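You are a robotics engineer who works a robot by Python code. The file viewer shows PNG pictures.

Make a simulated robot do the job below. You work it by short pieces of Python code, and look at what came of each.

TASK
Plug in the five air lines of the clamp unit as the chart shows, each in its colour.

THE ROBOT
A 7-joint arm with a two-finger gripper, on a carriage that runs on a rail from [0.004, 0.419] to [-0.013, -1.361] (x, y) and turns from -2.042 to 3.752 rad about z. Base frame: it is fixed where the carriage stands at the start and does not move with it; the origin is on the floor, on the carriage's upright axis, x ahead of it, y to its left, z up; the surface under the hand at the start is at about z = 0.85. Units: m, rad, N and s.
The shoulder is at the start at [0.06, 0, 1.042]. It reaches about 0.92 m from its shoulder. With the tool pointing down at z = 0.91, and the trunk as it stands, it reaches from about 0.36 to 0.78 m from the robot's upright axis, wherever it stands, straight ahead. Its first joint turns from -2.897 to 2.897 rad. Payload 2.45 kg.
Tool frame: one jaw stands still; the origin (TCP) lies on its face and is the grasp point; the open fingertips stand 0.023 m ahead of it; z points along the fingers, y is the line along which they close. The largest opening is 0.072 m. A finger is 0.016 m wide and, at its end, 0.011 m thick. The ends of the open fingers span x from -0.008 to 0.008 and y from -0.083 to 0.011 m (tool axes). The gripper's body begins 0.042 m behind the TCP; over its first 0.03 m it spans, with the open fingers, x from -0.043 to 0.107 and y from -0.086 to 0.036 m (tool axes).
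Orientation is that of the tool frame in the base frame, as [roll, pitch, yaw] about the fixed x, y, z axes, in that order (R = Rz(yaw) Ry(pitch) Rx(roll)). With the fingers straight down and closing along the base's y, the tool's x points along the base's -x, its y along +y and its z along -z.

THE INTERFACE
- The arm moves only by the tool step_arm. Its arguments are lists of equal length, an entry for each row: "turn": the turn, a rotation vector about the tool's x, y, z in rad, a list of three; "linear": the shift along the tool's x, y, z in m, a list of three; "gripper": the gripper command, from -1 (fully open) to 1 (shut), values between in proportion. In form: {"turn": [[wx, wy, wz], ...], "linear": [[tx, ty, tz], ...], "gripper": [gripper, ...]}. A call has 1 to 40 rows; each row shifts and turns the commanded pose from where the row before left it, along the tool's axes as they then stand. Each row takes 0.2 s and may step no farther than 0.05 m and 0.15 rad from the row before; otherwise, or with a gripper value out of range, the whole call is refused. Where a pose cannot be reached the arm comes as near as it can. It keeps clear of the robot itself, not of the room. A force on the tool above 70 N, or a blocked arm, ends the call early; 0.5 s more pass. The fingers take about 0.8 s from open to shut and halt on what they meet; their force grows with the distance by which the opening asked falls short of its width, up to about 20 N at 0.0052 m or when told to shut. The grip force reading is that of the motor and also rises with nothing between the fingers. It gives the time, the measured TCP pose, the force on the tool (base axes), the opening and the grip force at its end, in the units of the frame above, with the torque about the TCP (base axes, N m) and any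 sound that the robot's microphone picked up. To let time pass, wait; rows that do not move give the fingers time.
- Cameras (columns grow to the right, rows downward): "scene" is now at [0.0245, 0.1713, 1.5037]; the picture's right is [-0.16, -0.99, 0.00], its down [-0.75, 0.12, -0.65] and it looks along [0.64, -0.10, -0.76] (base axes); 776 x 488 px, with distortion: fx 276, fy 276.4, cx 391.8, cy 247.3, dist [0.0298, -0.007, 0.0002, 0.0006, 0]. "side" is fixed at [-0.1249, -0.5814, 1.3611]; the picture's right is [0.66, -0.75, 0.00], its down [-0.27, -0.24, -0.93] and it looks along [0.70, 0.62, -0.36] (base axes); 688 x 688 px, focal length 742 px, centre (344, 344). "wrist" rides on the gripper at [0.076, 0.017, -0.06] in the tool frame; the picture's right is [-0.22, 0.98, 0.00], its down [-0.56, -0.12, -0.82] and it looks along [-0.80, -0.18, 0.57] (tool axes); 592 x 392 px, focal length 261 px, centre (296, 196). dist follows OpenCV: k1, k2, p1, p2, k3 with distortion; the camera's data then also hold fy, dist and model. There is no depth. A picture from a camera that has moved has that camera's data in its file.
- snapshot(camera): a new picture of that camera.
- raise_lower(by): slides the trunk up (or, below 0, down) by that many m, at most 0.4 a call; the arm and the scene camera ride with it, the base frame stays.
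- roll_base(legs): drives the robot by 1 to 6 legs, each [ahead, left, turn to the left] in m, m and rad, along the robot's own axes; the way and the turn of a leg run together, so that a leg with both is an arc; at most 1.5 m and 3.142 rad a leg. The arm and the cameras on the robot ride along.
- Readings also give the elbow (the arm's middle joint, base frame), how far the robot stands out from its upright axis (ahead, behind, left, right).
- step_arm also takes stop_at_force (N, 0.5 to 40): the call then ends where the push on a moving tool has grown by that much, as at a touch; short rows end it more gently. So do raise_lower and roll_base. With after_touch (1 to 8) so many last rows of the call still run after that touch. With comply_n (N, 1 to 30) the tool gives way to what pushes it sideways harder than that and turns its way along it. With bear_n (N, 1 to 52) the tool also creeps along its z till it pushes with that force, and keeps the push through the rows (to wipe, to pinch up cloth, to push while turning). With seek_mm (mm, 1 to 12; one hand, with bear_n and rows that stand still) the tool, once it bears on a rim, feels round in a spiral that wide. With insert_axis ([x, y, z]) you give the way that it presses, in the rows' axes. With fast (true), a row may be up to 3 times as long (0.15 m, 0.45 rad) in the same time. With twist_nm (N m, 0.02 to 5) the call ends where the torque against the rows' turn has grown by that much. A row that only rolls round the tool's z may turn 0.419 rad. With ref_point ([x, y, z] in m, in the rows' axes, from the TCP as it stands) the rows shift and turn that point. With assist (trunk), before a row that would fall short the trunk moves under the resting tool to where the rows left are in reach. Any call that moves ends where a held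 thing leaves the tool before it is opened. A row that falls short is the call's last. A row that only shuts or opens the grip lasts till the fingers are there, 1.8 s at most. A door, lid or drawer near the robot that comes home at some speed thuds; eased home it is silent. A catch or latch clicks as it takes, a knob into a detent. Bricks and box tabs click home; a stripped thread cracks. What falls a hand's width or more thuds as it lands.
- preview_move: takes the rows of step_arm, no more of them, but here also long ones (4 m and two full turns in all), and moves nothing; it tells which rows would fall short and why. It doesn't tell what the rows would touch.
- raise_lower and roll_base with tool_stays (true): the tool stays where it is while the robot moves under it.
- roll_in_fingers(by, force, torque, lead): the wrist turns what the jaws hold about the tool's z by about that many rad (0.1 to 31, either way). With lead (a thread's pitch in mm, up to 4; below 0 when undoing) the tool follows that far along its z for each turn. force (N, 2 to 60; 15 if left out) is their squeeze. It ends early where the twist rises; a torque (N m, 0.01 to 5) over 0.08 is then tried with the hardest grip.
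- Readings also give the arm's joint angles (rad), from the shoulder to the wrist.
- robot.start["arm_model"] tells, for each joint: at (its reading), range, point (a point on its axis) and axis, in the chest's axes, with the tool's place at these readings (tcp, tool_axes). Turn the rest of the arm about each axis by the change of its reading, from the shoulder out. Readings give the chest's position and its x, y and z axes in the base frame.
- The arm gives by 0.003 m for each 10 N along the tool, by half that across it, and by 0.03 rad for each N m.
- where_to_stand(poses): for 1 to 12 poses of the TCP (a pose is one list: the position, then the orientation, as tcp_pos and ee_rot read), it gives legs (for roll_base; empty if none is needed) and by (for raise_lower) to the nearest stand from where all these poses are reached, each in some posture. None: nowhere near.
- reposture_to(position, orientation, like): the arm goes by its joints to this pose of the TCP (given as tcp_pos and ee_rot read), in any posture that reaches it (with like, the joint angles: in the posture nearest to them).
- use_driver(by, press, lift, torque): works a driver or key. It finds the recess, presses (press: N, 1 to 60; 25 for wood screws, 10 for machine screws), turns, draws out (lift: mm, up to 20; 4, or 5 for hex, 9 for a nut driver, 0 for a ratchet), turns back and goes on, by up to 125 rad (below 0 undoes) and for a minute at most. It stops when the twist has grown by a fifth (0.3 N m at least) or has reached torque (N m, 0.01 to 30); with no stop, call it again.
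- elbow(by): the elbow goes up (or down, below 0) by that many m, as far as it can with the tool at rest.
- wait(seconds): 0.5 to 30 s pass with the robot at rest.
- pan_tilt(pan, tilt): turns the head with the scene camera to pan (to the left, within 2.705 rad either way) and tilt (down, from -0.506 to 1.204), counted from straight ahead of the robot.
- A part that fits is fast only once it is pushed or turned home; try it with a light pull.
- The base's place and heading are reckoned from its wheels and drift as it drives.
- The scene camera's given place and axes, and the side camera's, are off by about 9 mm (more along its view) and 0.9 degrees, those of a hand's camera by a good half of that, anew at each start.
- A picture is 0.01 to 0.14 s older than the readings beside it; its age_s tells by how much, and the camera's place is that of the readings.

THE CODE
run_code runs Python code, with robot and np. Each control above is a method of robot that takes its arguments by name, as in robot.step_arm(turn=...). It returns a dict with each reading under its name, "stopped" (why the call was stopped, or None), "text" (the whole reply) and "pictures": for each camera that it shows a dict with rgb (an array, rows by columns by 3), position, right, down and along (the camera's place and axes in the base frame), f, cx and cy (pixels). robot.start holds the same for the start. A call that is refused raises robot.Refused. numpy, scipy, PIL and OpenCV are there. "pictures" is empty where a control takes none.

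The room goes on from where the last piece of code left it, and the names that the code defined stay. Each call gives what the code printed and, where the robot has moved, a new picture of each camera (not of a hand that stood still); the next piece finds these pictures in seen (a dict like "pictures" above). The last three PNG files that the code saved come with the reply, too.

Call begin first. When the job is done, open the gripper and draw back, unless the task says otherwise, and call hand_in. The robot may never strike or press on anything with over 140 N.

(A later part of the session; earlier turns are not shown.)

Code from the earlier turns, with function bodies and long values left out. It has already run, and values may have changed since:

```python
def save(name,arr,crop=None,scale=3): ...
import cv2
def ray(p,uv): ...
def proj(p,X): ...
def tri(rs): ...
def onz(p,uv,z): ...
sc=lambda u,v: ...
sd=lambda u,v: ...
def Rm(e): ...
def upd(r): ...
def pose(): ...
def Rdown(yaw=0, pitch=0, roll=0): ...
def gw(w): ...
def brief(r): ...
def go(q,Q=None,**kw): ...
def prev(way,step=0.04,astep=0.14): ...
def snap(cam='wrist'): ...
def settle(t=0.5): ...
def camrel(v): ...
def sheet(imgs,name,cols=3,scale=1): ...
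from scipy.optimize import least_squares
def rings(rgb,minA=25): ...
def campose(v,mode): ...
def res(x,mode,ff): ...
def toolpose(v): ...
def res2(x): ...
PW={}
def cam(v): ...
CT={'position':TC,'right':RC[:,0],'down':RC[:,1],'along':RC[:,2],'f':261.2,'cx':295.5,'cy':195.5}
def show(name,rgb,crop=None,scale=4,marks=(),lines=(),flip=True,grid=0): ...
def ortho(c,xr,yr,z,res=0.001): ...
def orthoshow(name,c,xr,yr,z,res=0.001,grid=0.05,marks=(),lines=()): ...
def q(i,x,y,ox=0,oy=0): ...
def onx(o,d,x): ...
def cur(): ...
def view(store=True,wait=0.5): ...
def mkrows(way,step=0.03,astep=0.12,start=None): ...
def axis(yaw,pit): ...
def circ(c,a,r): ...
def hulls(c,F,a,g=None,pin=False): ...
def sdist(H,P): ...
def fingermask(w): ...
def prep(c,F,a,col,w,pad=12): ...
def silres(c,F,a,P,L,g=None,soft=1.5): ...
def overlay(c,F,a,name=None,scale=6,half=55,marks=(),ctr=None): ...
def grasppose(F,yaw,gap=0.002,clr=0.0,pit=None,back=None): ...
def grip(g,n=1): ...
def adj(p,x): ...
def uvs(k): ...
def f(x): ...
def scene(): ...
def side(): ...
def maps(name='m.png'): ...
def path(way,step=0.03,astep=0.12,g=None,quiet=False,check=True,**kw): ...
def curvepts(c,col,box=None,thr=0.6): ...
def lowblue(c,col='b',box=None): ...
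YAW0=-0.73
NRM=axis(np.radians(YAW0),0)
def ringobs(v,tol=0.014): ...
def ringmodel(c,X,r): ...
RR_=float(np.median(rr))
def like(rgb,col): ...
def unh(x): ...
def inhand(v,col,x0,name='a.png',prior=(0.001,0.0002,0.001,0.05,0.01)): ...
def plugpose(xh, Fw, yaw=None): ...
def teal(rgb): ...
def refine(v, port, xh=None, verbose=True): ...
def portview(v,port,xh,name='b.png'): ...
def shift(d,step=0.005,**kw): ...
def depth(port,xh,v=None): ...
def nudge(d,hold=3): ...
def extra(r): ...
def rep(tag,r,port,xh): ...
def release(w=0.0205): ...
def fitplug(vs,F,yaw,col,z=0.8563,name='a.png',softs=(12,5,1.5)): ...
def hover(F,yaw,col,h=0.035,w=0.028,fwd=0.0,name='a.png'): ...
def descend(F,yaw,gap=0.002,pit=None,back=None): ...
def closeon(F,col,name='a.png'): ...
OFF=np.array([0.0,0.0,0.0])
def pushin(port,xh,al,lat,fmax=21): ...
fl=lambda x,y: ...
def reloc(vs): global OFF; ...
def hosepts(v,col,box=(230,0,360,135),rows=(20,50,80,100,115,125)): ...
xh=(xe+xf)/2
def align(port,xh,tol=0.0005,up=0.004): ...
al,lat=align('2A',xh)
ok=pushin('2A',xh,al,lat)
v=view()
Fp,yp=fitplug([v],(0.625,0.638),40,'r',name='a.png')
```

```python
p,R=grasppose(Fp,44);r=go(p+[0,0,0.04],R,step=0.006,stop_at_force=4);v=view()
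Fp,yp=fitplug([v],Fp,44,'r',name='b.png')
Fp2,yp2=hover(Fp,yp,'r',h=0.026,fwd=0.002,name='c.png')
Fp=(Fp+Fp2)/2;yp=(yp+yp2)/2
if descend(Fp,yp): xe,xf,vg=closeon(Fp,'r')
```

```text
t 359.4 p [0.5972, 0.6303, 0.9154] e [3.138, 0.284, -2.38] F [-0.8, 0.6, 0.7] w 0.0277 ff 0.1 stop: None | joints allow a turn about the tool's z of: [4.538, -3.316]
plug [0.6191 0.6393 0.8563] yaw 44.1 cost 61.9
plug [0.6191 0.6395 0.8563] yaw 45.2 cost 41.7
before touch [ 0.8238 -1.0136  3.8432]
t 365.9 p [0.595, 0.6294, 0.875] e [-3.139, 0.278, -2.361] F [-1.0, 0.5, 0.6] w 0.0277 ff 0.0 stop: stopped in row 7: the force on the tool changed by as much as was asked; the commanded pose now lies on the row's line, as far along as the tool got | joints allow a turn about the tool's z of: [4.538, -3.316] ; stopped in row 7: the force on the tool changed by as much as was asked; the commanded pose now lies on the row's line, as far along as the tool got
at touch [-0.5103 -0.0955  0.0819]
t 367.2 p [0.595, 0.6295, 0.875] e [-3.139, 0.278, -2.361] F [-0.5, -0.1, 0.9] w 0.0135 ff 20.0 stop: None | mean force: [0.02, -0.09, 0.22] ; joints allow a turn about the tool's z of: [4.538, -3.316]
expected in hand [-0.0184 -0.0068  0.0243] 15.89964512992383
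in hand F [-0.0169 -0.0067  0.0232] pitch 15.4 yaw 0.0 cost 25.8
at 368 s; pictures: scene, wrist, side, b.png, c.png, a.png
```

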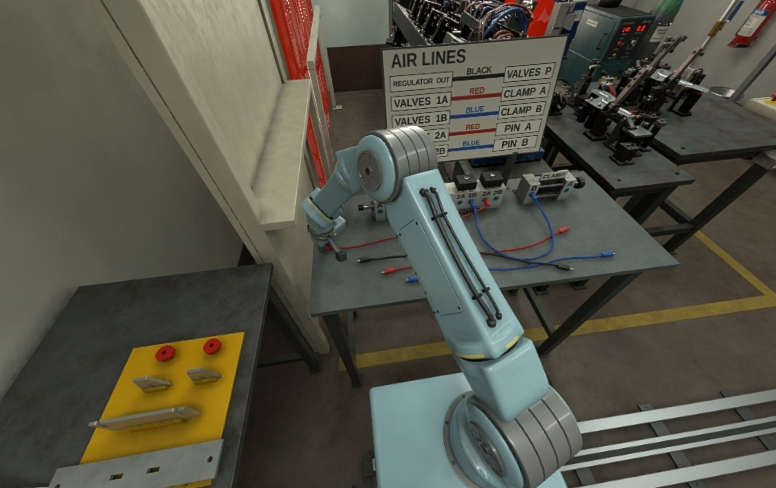

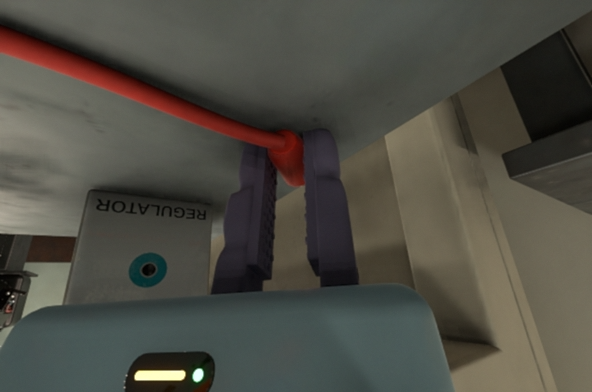

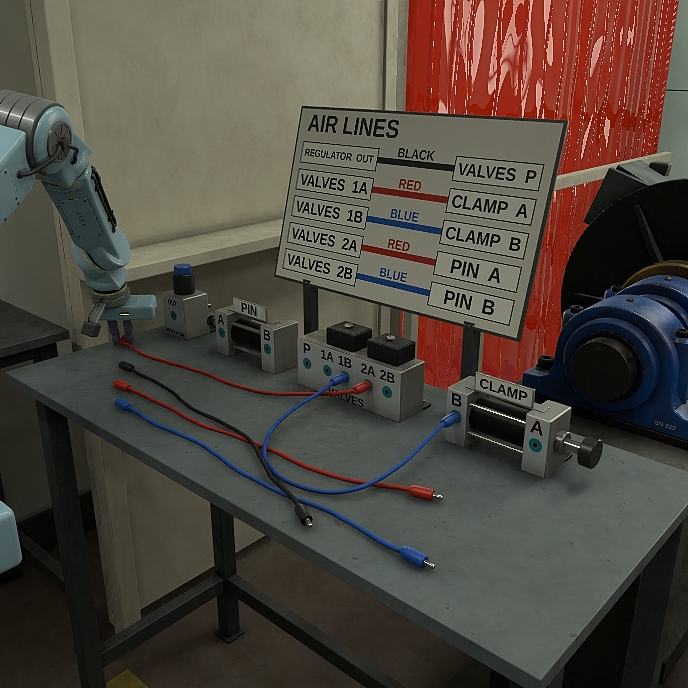

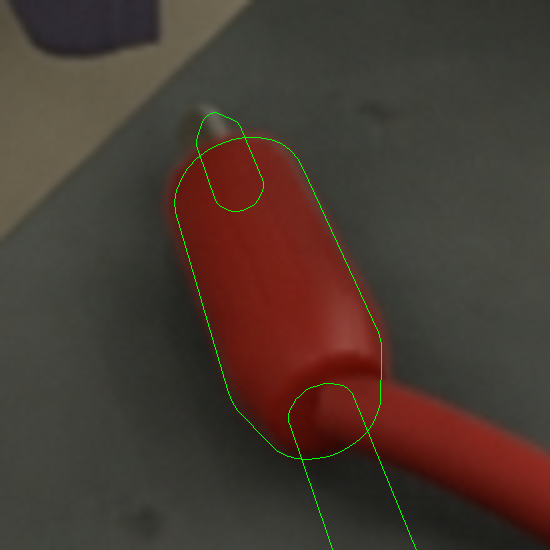

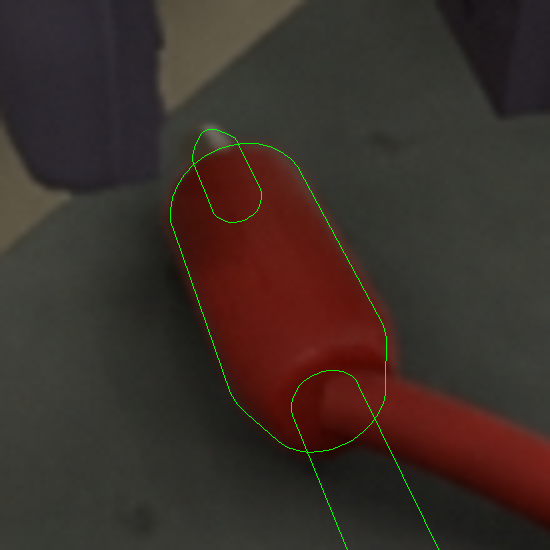

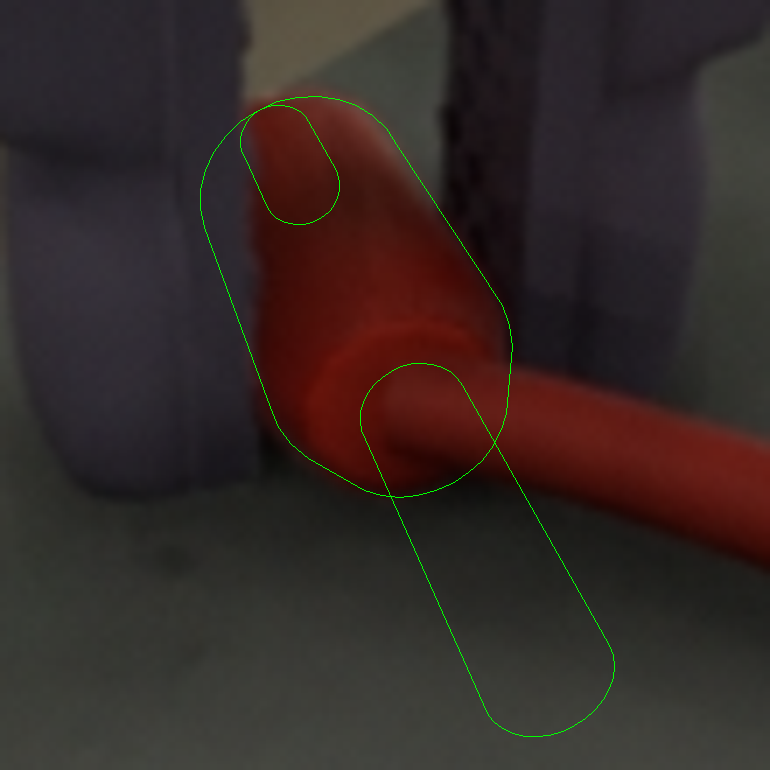

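```python
xh=np.array([-0.0176,-0.0067,0.0238,np.radians(15.9),0])
p,R=cur()
path([(p+[0,-0.003,0.008],R),([0.575,0.565,0.89],Rdown(35,16)),([0.595,0.50,0.90],Rdown(15,16)),([0.625,0.475,0.918],Rdown(YAW0,16))],step=0.006,stop_at_force=5);v=view()
inhand(v,'r',xh,name='a.png');reloc([v])
maps()
```

```text
t 375.6 p [0.6254, 0.4755, 0.9185] e [-3.141, 0.276, 3.127] F [0.0, -0.4, -0.2] w 0.0135 ff 19.7 stop: None | joints allow a turn about the tool's z of: [4.014, -3.84]
in hand F [-0.0169 -0.0067  0.0229] pitch 15.8 yaw -0.0 cost 16.8
OUT [0.8 1.6 0. ] | PINB [ 2.1 -2.6  0. ] | P [ 2.2 -4.4  0. ] | 
OFF [ 0.0021 -0.0026  0.    ]
at 376 s; pictures: scene, wrist, side, a.png, m.png
```

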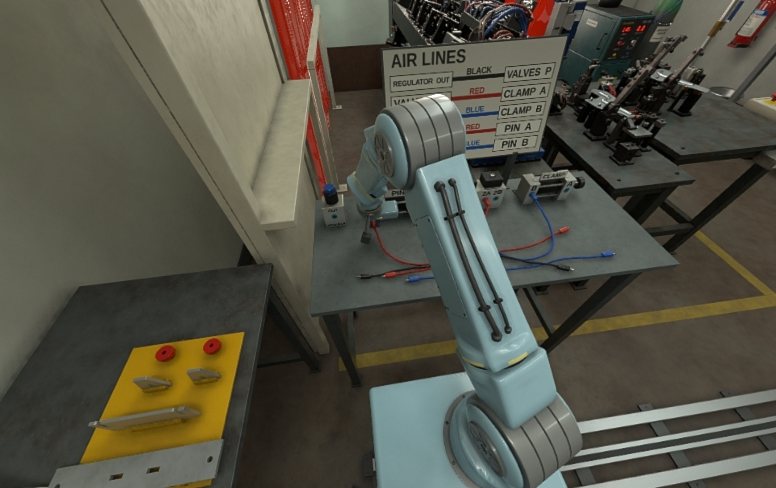

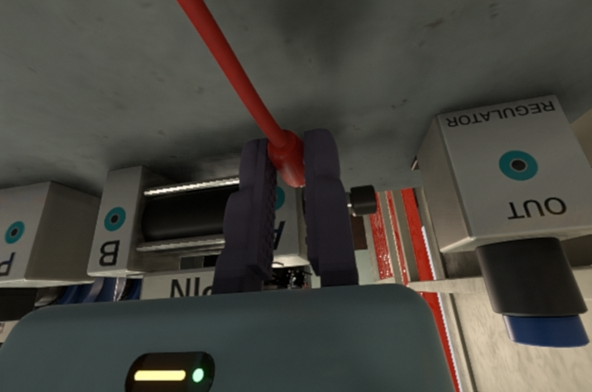

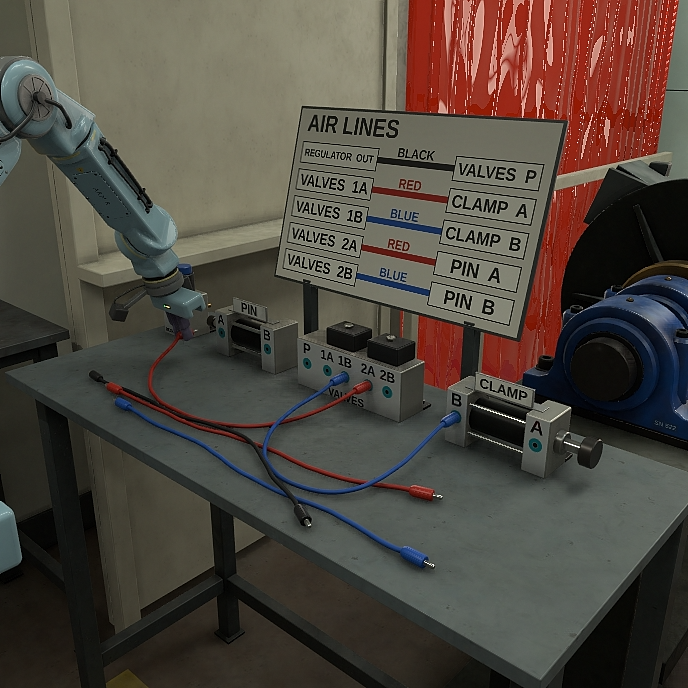

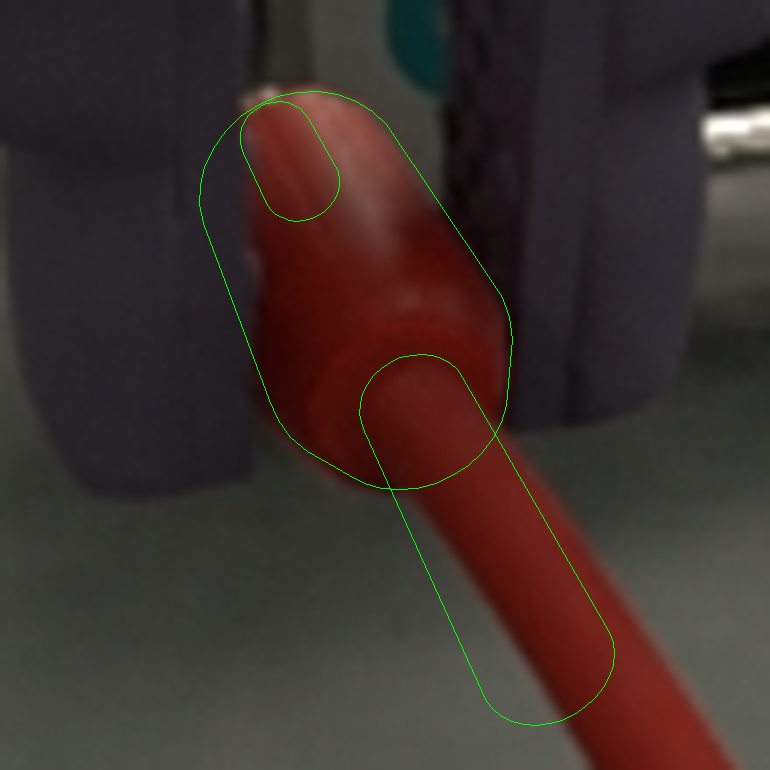

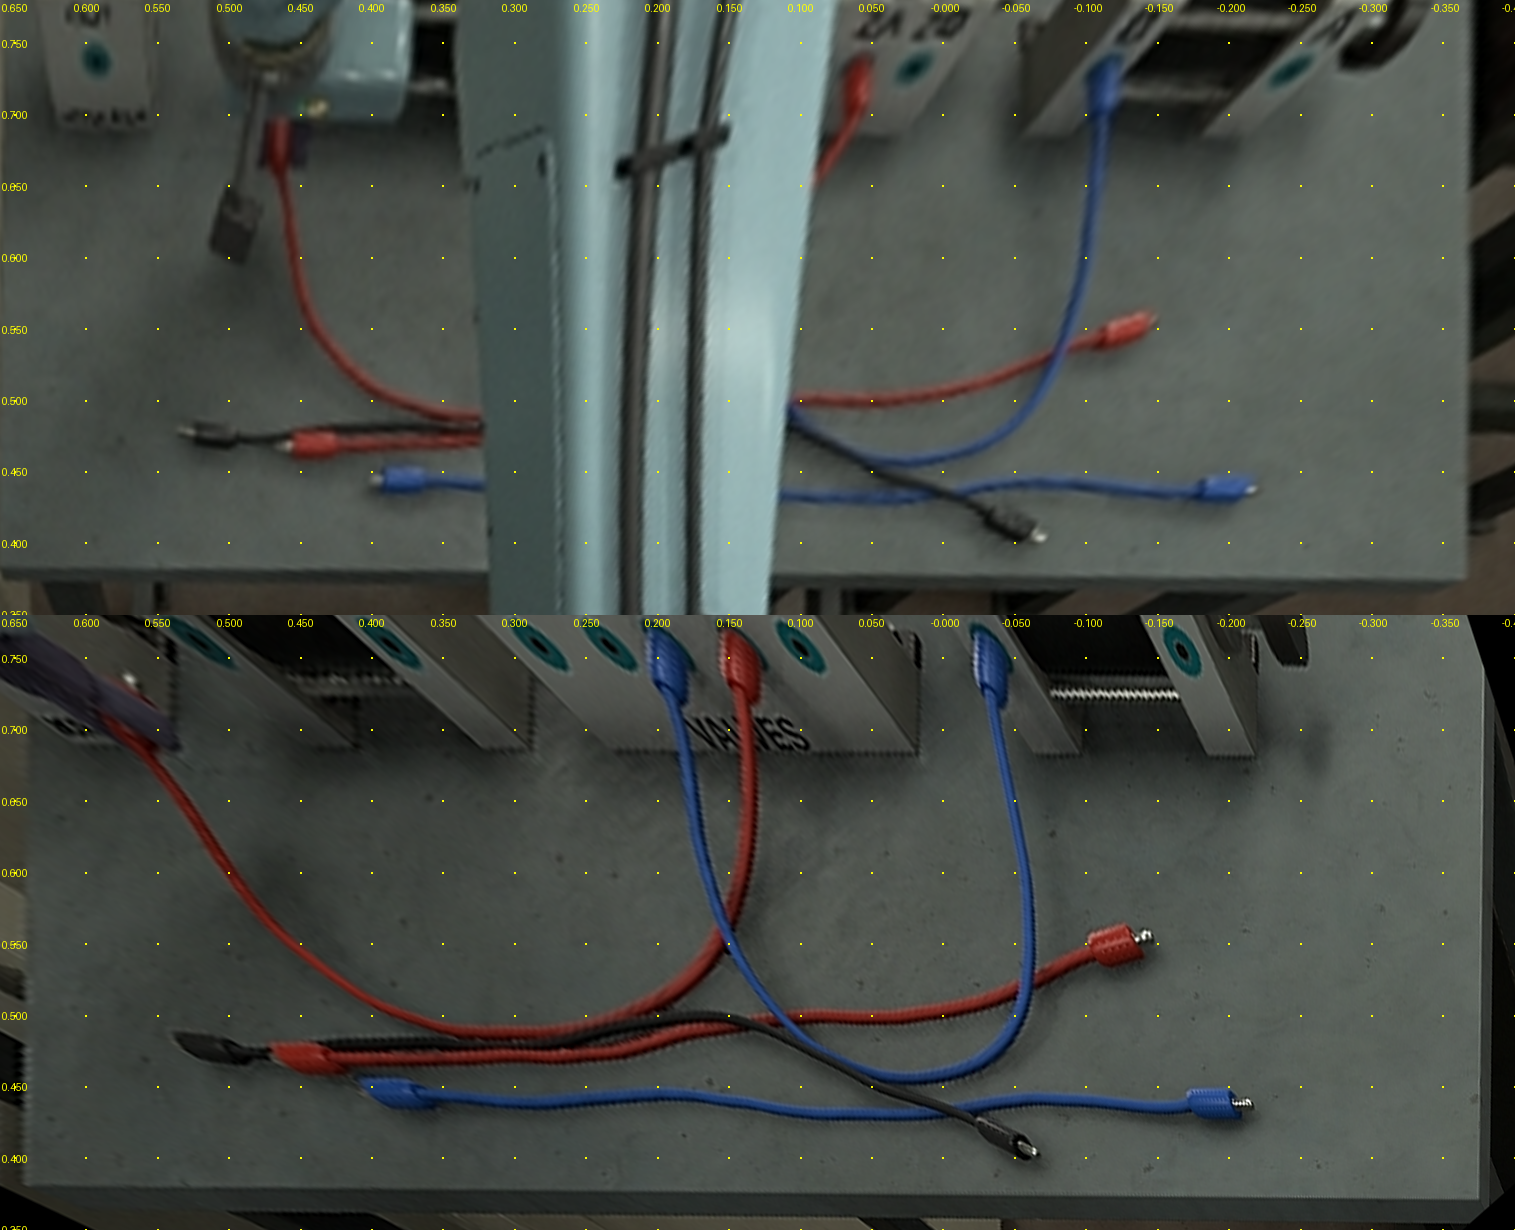

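```python
def reloc(vs):
    global OFF
    D=[]
    for v in vs:
        c=cam(v);obs=[o for o in ringobs(v) if o[3]>150]
        if not obs: continue
        def f(x):
            out=[]
            for k,u,w,A in obs:
                m=ringmodel(c,PW[k]+x,RR_);out+=[(m[0]-u)/0.4,(m[1]-w)/0.4,(np.sqrt(m[2]/A)-1)/0.012]
            return np.array(out+[x[2]/0.0007,x[0]/0.004,x[1]/0.004])
        x=least_squares(f,np.zeros(3),x_scale=1e-3).x;D.append(x);print([o[0] for o in obs],x*1000)
    OFF=np.mean(D,0)*[1,1,0];print('OFF',OFF)
reloc([v])
xh=np.array([-0.0174,-0.0067,0.0236,np.radians(15.9),0])
al,lat=align('PINA',xh)
```

```text
['OUT', 'PINB', 'P'] [-0.7983  0.47    0.6438]
OFF [-0.0008  0.0005  0.    ]
pose correction [-0.0002  0.0002  0.0001  0.0001  0.0002 -0.    ] rings ['PINB']
tip - port: along -0.0122 lateral [-0.0004 -0.0008] axis [ 0.9999 -0.0134 -0.0023]
pose correction [-0.0004  0.0002 -0.0004  0.0001  0.0001 -0.0001] rings ['PINB']
tip - port: along -0.0065 lateral [ 0.0001 -0.001 ] axis [ 0.9999 -0.0133 -0.0011]
pose correction [-0.0006  0.0008  0.0001  0.0002 -0.0005  0.    ] rings ['PINB']
tip - port: along -0.0069 lateral [0.0002 0.0002] axis [ 0.9999 -0.0132 -0.0015]
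at 381 s; pictures: scene, wrist, side, a.png, b.png
```

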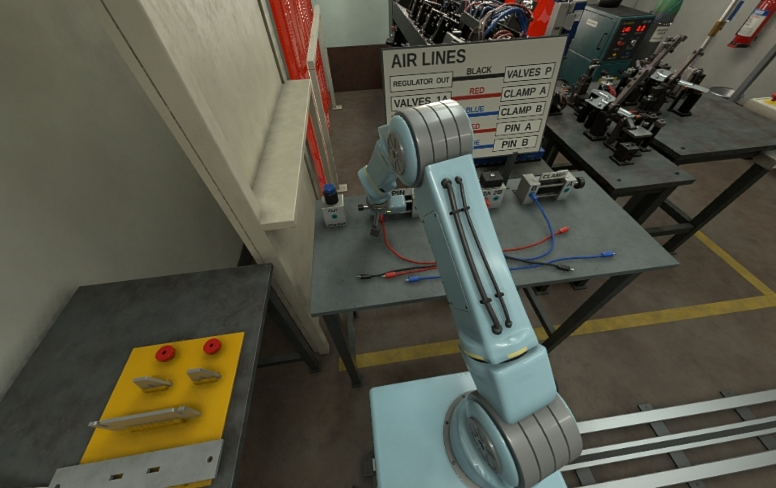

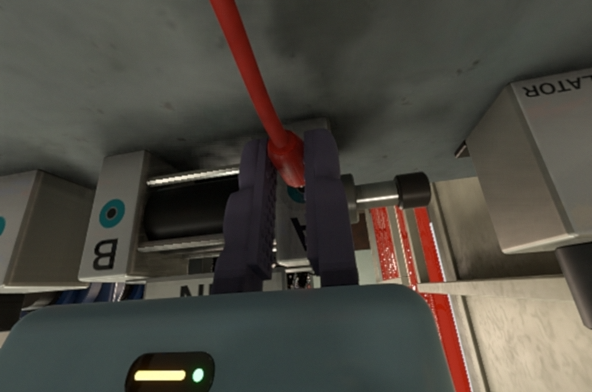

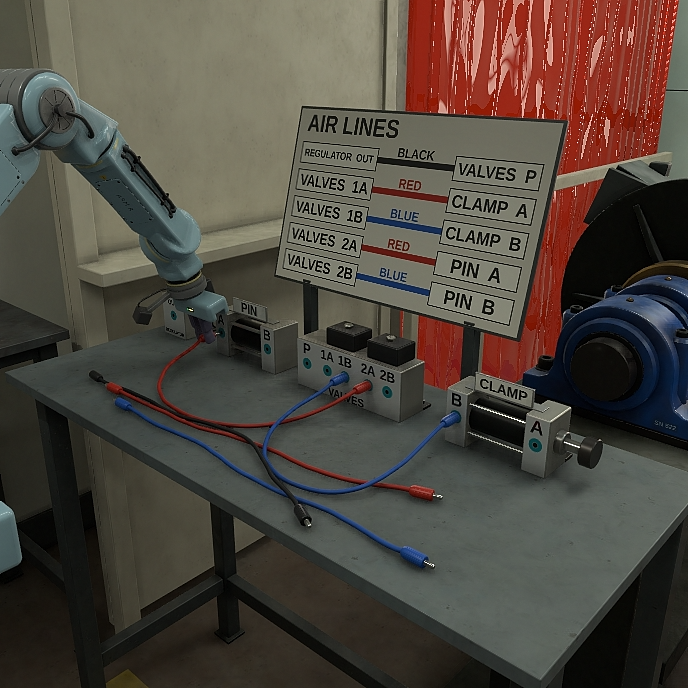

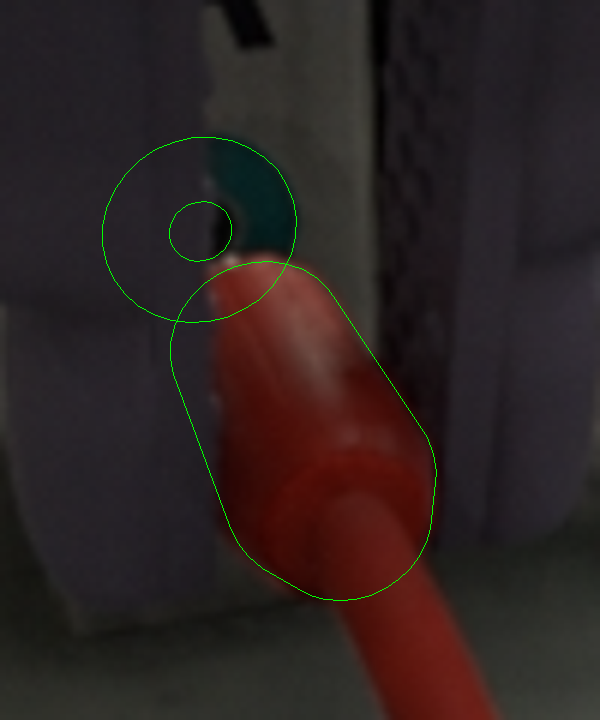

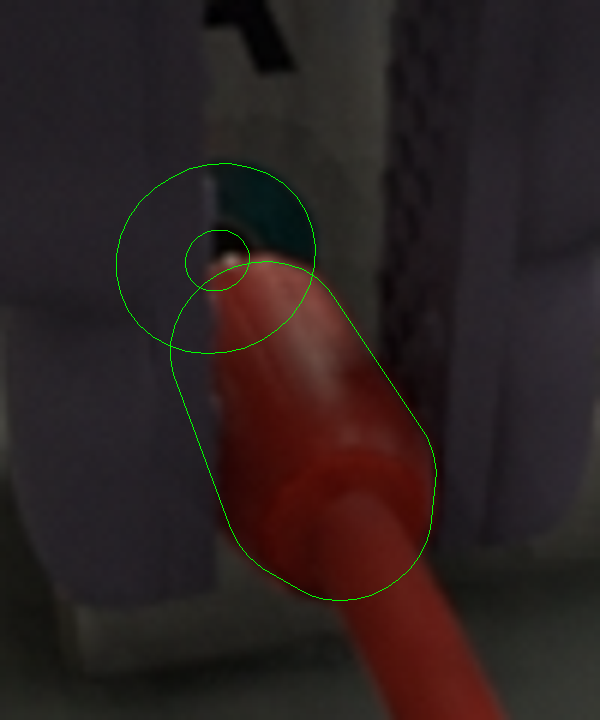

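```python
ok=pushin('PINA',xh,al,lat);print(ok)
v=view();portview(v,'PINA',xh,None)
if ok:
    release()
    go([0.60,0.40,0.98],Rdown(YAW0,5),g=gw(0.028));v=view()
    show('a.png',v['pic']['rgb'],None,2)
    path([([0.52,0.50,0.98],Rdown(50,10)),([0.468,0.525,0.93],Rdown(90,12))],step=0.015);v=view()
    orthoshow('b.png',cam(v),(0.42,0.54),(0.44,0.58),0.8563,0.00015,0.01)
    maps()
```

```text
in [-11.9  -0.4   0.5] [-0.23  0.37  0.04] 0.0135 {} 
in [-10.8  -1.    0.3] [-0.01 -0.4  -0.35] 0.0135 {} 
in [-9.7  0.  -0.2] [-1.03  0.42 -0.17] 0.0135 {} 
in [-10.2  -0.7   0.7] [-1.99 -1.01 -0.73] 0.0135 {} 
in [-8.7 -1.4  0.6] [-3.67 -1.38 -0.23] 0.0135 {} 
in [-8.4 -0.8  0.6] [-4.58 -1.49 -0.48] 0.0135 {} 
in [-7.6 -0.5  1.5] [-3.85 -1.41 -0.78] 0.0135 {} 
in [-5.  -0.5  0.7] [-4.54 -1.91 -2.07] 0.0135 {} 
in [-4.9 -0.5  0.8] [-5.43 -0.78 -2.57] 0.0135 {} 
in [-6.1  0.5 -0.1] [-7.   -0.61 -1.87] 0.0135 {} 
in [-5.8  0.5 -0.1] [-8.14 -0.82  0.49] 0.0135 {} 
in [-5.4  0.2  0.8] [-10.11  -1.08   0.29] 0.0135 {} 
in [-4.8 -1.4  0.7] [-12.04  -1.68   0.53] 0.0135 {} 
in [-4.6 -1.4  0.8] [-13.35  -1.52  -0.76] 0.0135 {} 
in [-1.  -0.9  0.1] [-10.07  -1.71   0.33] 0.0135 {'heard': 'snap'} 
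in [-1.6  0.   0.5] [-10.66  -2.01   0.77] 0.0135 {} 
in [-0.6 -0.  -0.8] [-12.14  -1.85   0.7 ] 0.0135 {} 
in [-0.5 -0.1 -0.7] [-13.49  -0.53   0.68] 0.0135 {} 
in [-0.6 -0.2 -0.8] [-17.32  -1.91   1.07] 0.0135 {} 
back [-0.6 -0.2 -0.9] [-14.15  -2.46   0.66] 0.0135 {} 
back [-0.6 -0.1 -0.8] [-7.89 -1.13  0.47] 0.0135 {} 
back [-0.5 -0.1 -0.8] [-3.1  -0.49 -2.44] 0.0135 {} 
back [-0.6 -0.1 -0.9] [-0.52 -0.51 -2.86] 0.0135 {} 
back [-0.6 -0.2 -0.8] [ 2.55 -0.4  -3.12] 0.0135 {} 
back [-0.6 -0.2 -0.8] [ 5.15 -0.36 -1.68] 0.0135 {} 
moved under pull -3.302082752641429e-05
relax [-0.6 -0.2 -0.9] [ 0.33 -0.25 -0.12] 0.0135 {} 
True
pose correction [ 0.0003  0.0001  0.0011  0.0003  0.0001 -0.    ] rings ['PINB']
tip - port: along 0.0119 lateral [-0.0002  0.0006] axis [ 0.9999 -0.0143 -0.003 ]
t 401.1 p [0.671, 0.4478, 0.9109] e [3.141, 0.274, 3.128] F [0.5, 0.9, 0.6] w 0.0206 ff 0.0 stop: None | mean force: [0.12, 0.25, -0.15] ; joints allow a turn about the tool's z of: [4.014, -3.665]
t 403.9 p [0.6481, 0.45, 0.9601] e [3.141, 0.274, 3.128] F [0.4, 0.5, 0.1] w 0.0206 ff 0.1 stop: None | joints allow a turn about the tool's z of: [4.189, -3.665]
t 405.0 p [0.5996, 0.4002, 0.9803] e [3.141, 0.094, 3.126] F [-0.5, 0.4, -0.6] w 0.0275 ff 0.0 stop: None | joints allow a turn about the tool's z of: [5.061, -3.491]
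t 408.9 p [0.467, 0.5239, 0.93] e [3.141, 0.212, -1.568] F [0.2, 0.0, -0.1] w 0.0275 ff 0.1 stop: None | joints allow a turn about the tool's z of: [6.283, -2.443]
at 409 s; pictures: scene, wrist, side, a.png, b.png, m.png
```

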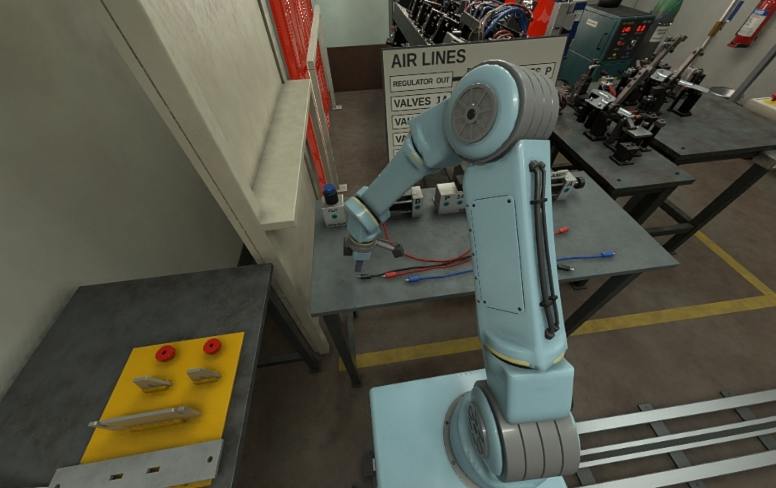

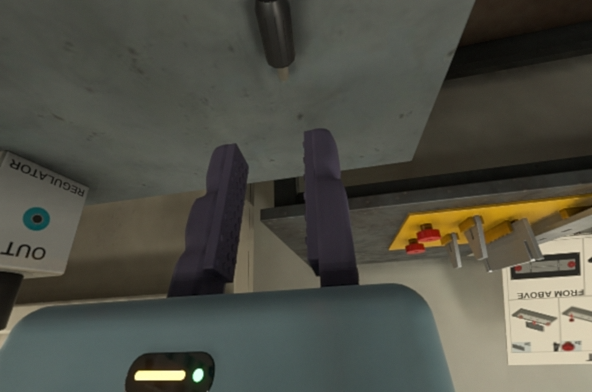

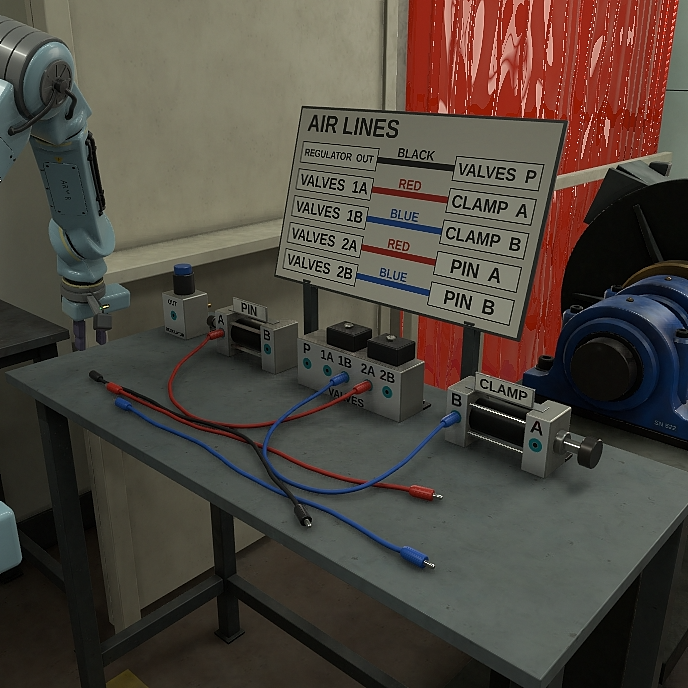

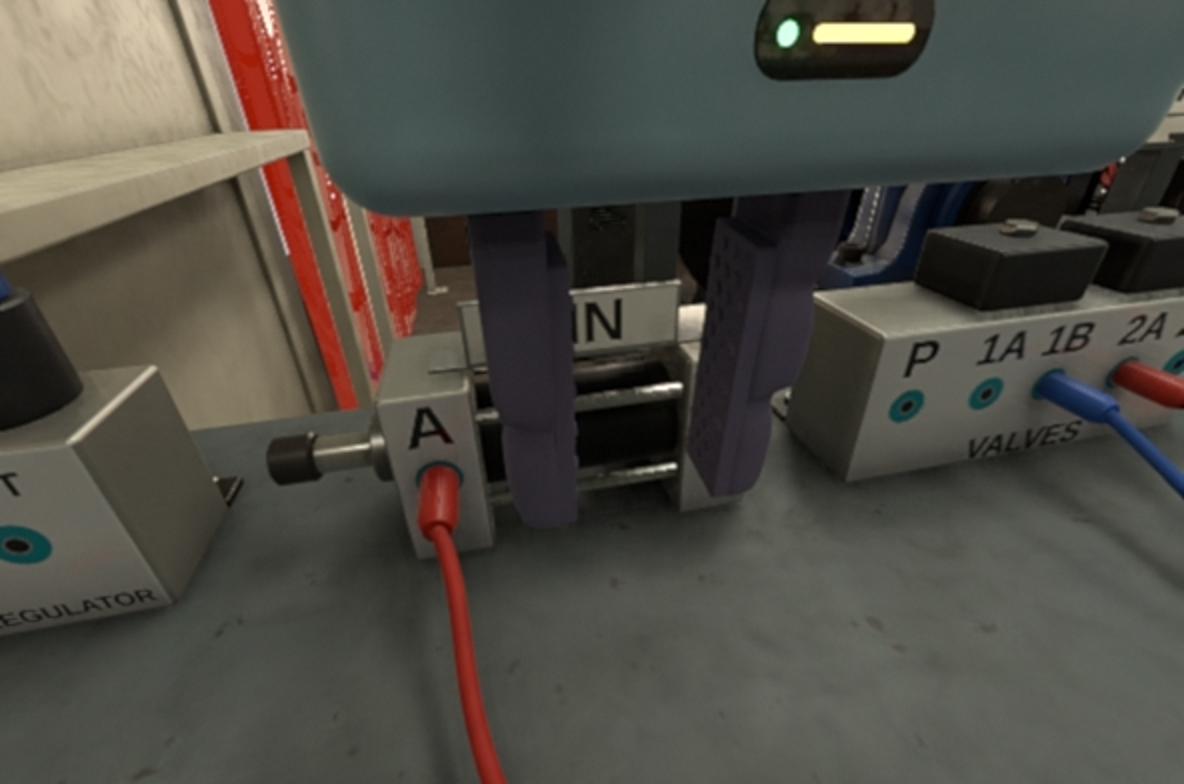

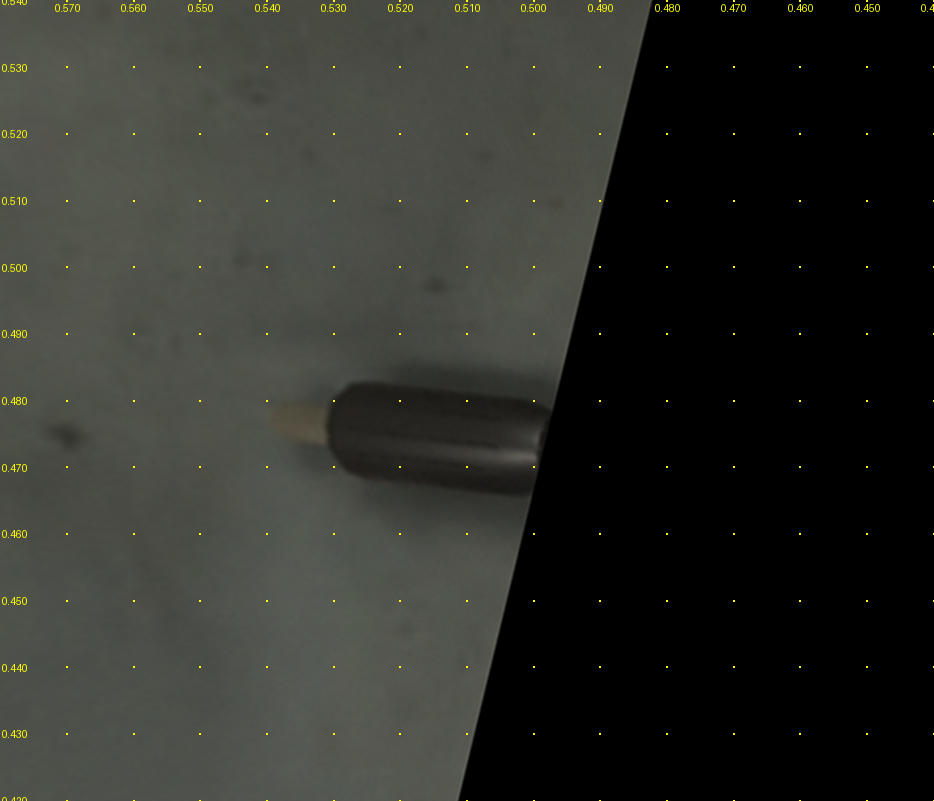

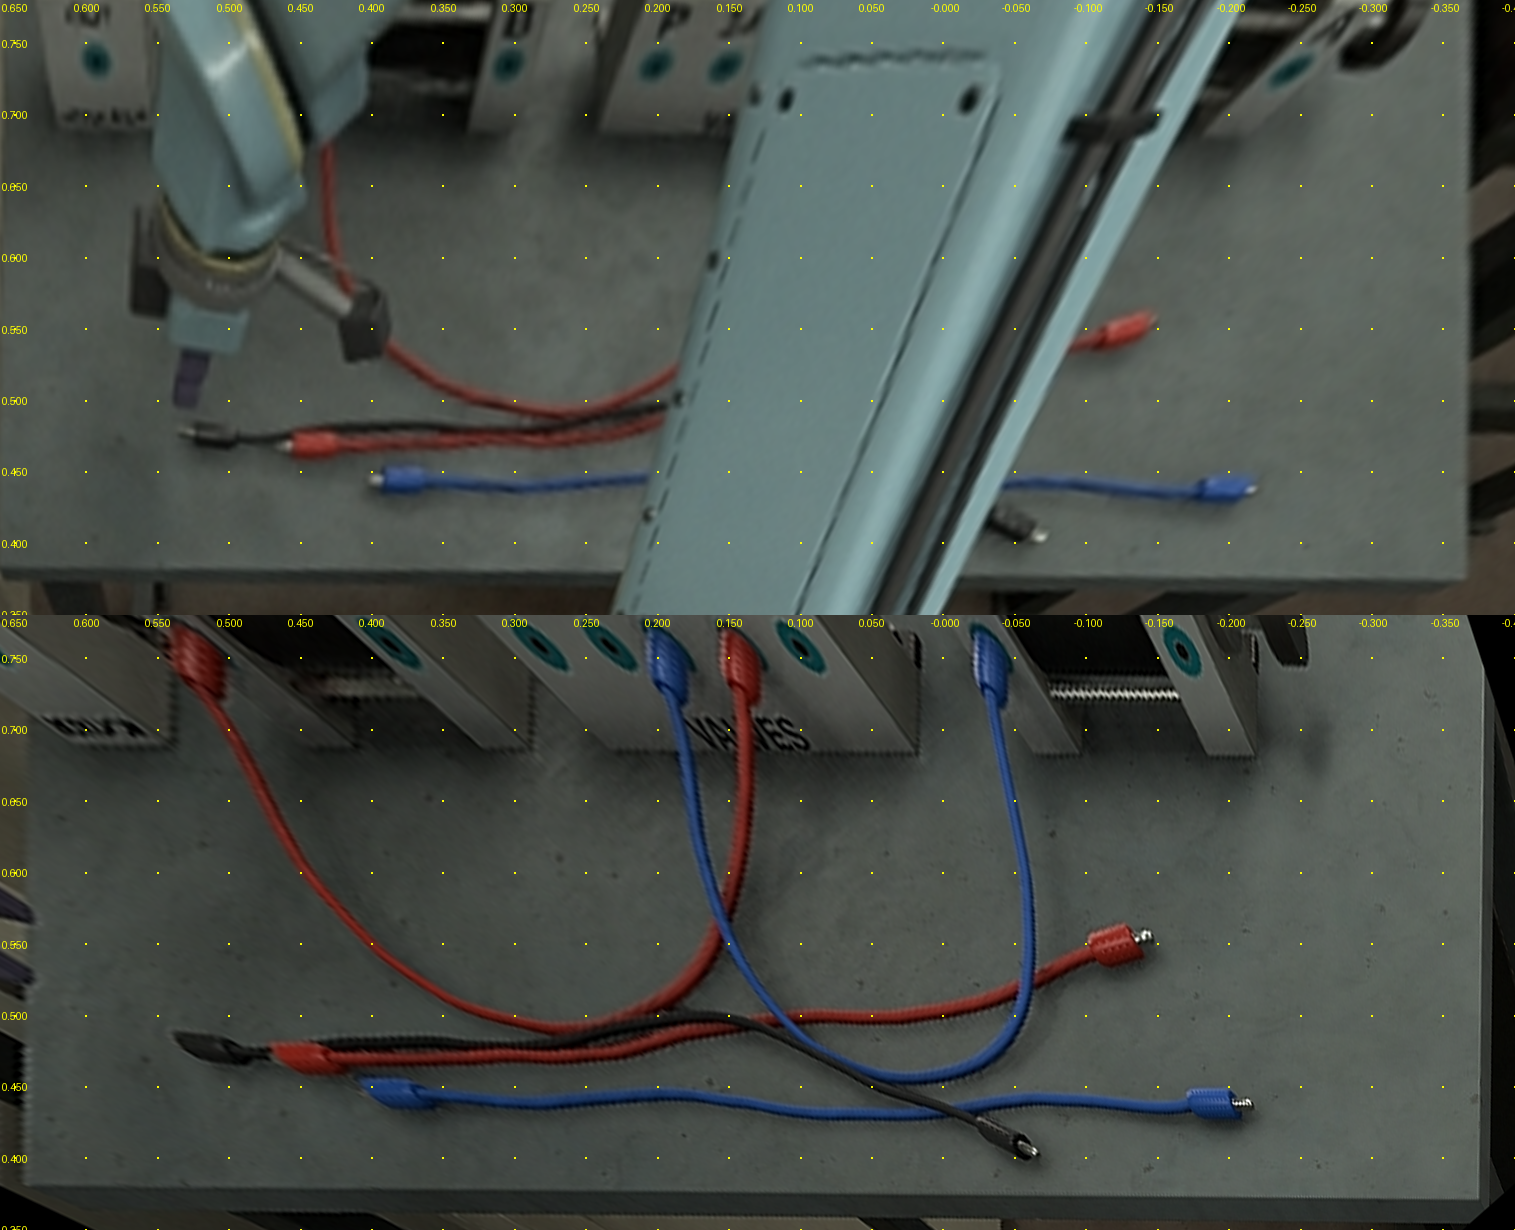

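```python
_like=like
def like(rgb,col):
    if col!='k': return _like(rgb,col)
    a=cv2.GaussianBlur(rgb.astype(np.float32),(0,0),0.7);r,g=a[...,0],a[...,1]
    return np.clip(((r-g)/(r+g+8)+0.008)/0.04,0,1)
PIT=18;BACK=0.0195
Fp=np.array([0.4755,0.5265,0.8563]);yp=84.5
p,R=grasppose(Fp,yp);go(p+[0,0,0.038],R,step=0.01,quiet=True);v=view()
Fp1,yp1=fitplug([v],Fp,yp,'k',name='b.png',softs=(4,1.5))
p,R=grasppose(Fp1,yp1);go(p+[0,0,0.025]+axis(np.radians(yp1),0)*0.004,R,step=0.01,quiet=True);v=view()
Fp2,yp2=fitplug([v],Fp1,yp1,'k',name='c.png',softs=(4,1.5))
show('a.png',np.repeat((like(v['pic']['rgb'],'k')*255).astype(np.uint8)[...,None],3,2),(220,20,350,160),4)
```

```text
plug [0.4751 0.5267 0.8563] yaw 84.5 cost 128.3
plug [0.4751 0.5258 0.8563] yaw 84.5 cost 117.5
at 412 s; pictures: scene, wrist, side, b.png, c.png, a.png
```

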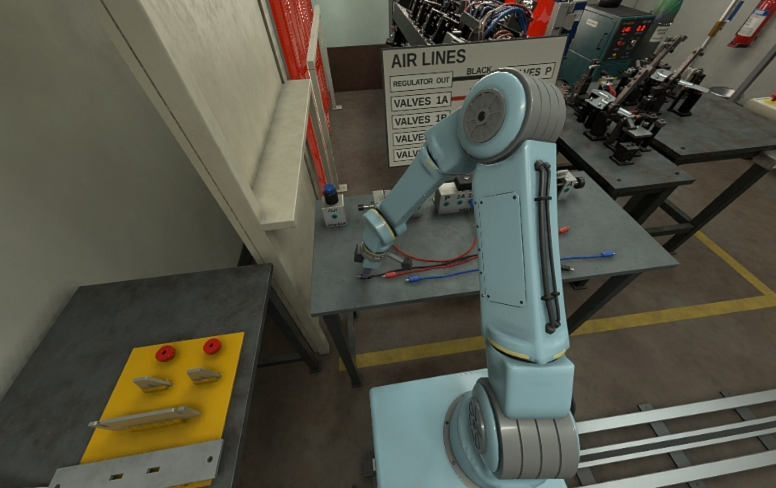

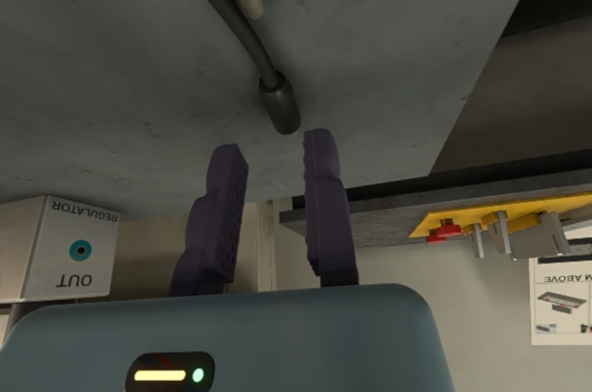

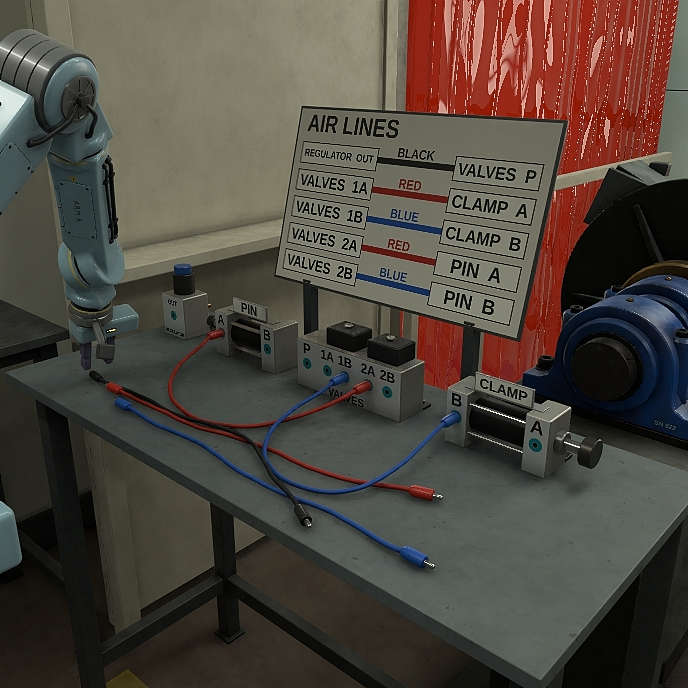

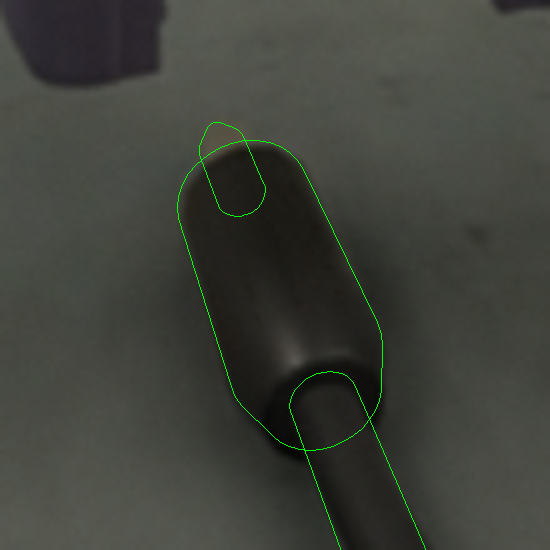

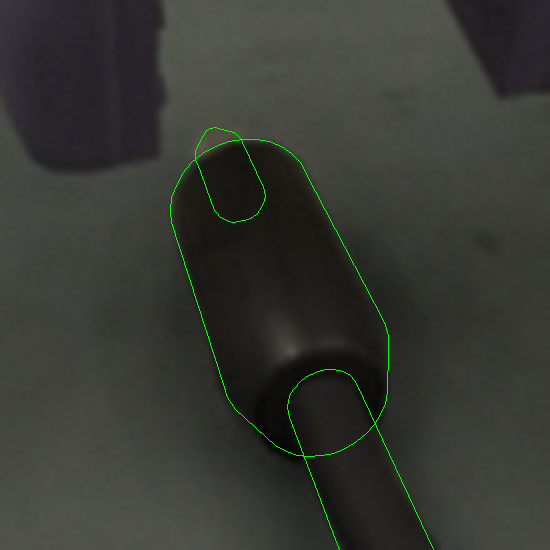

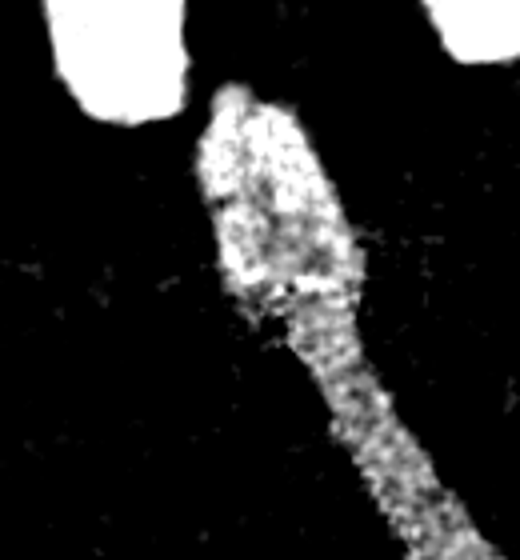

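```python
Fp=np.array([0.4751,0.5257,0.8563]);yp=84.8
if descend(Fp,yp): xe,xf,vg=closeon(Fp,'k')
def bright(rgb,g=2.2): return np.clip(rgb.astype(float)*g,0,255).astype(np.uint8)
overlay(dict(CT,rgb=bright(vg['pic']['rgb'])),*unh(xe),'a.png',scale=7,ctr=(285,145));
```

```text
before touch [-0.8006  0.709   3.4288]
t 416.7 p [0.4627, 0.5021, 0.8746] e [3.139, 0.317, -1.662] F [-0.3, 0.2, 0.0] w 0.0275 ff 0.1 stop: stopped in row 6: the force on the tool changed by as much as was asked; the commanded pose now lies on the row's line, as far along as the tool got | joints allow a turn about the tool's z of: [5.76, -2.793] ; stopped in row 6: the force on the tool changed by as much as was asked; the commanded pose now lies on the row's line, as far along as the tool got
at touch [-0.727   0.5733  0.0209]
t 418.0 p [0.4628, 0.502, 0.8746] e [3.138, 0.317, -1.662] F [0.1, 0.0, -0.6] w 0.0138 ff 19.5 stop: None | mean force: [-0.07, 0.19, 0.0] ; joints allow a turn about the tool's z of: [5.76, -2.793]
expected in hand [-0.0177 -0.0068  0.025 ] 18.156887858734613
at 419 s; pictures: scene, wrist, side, a.png
```

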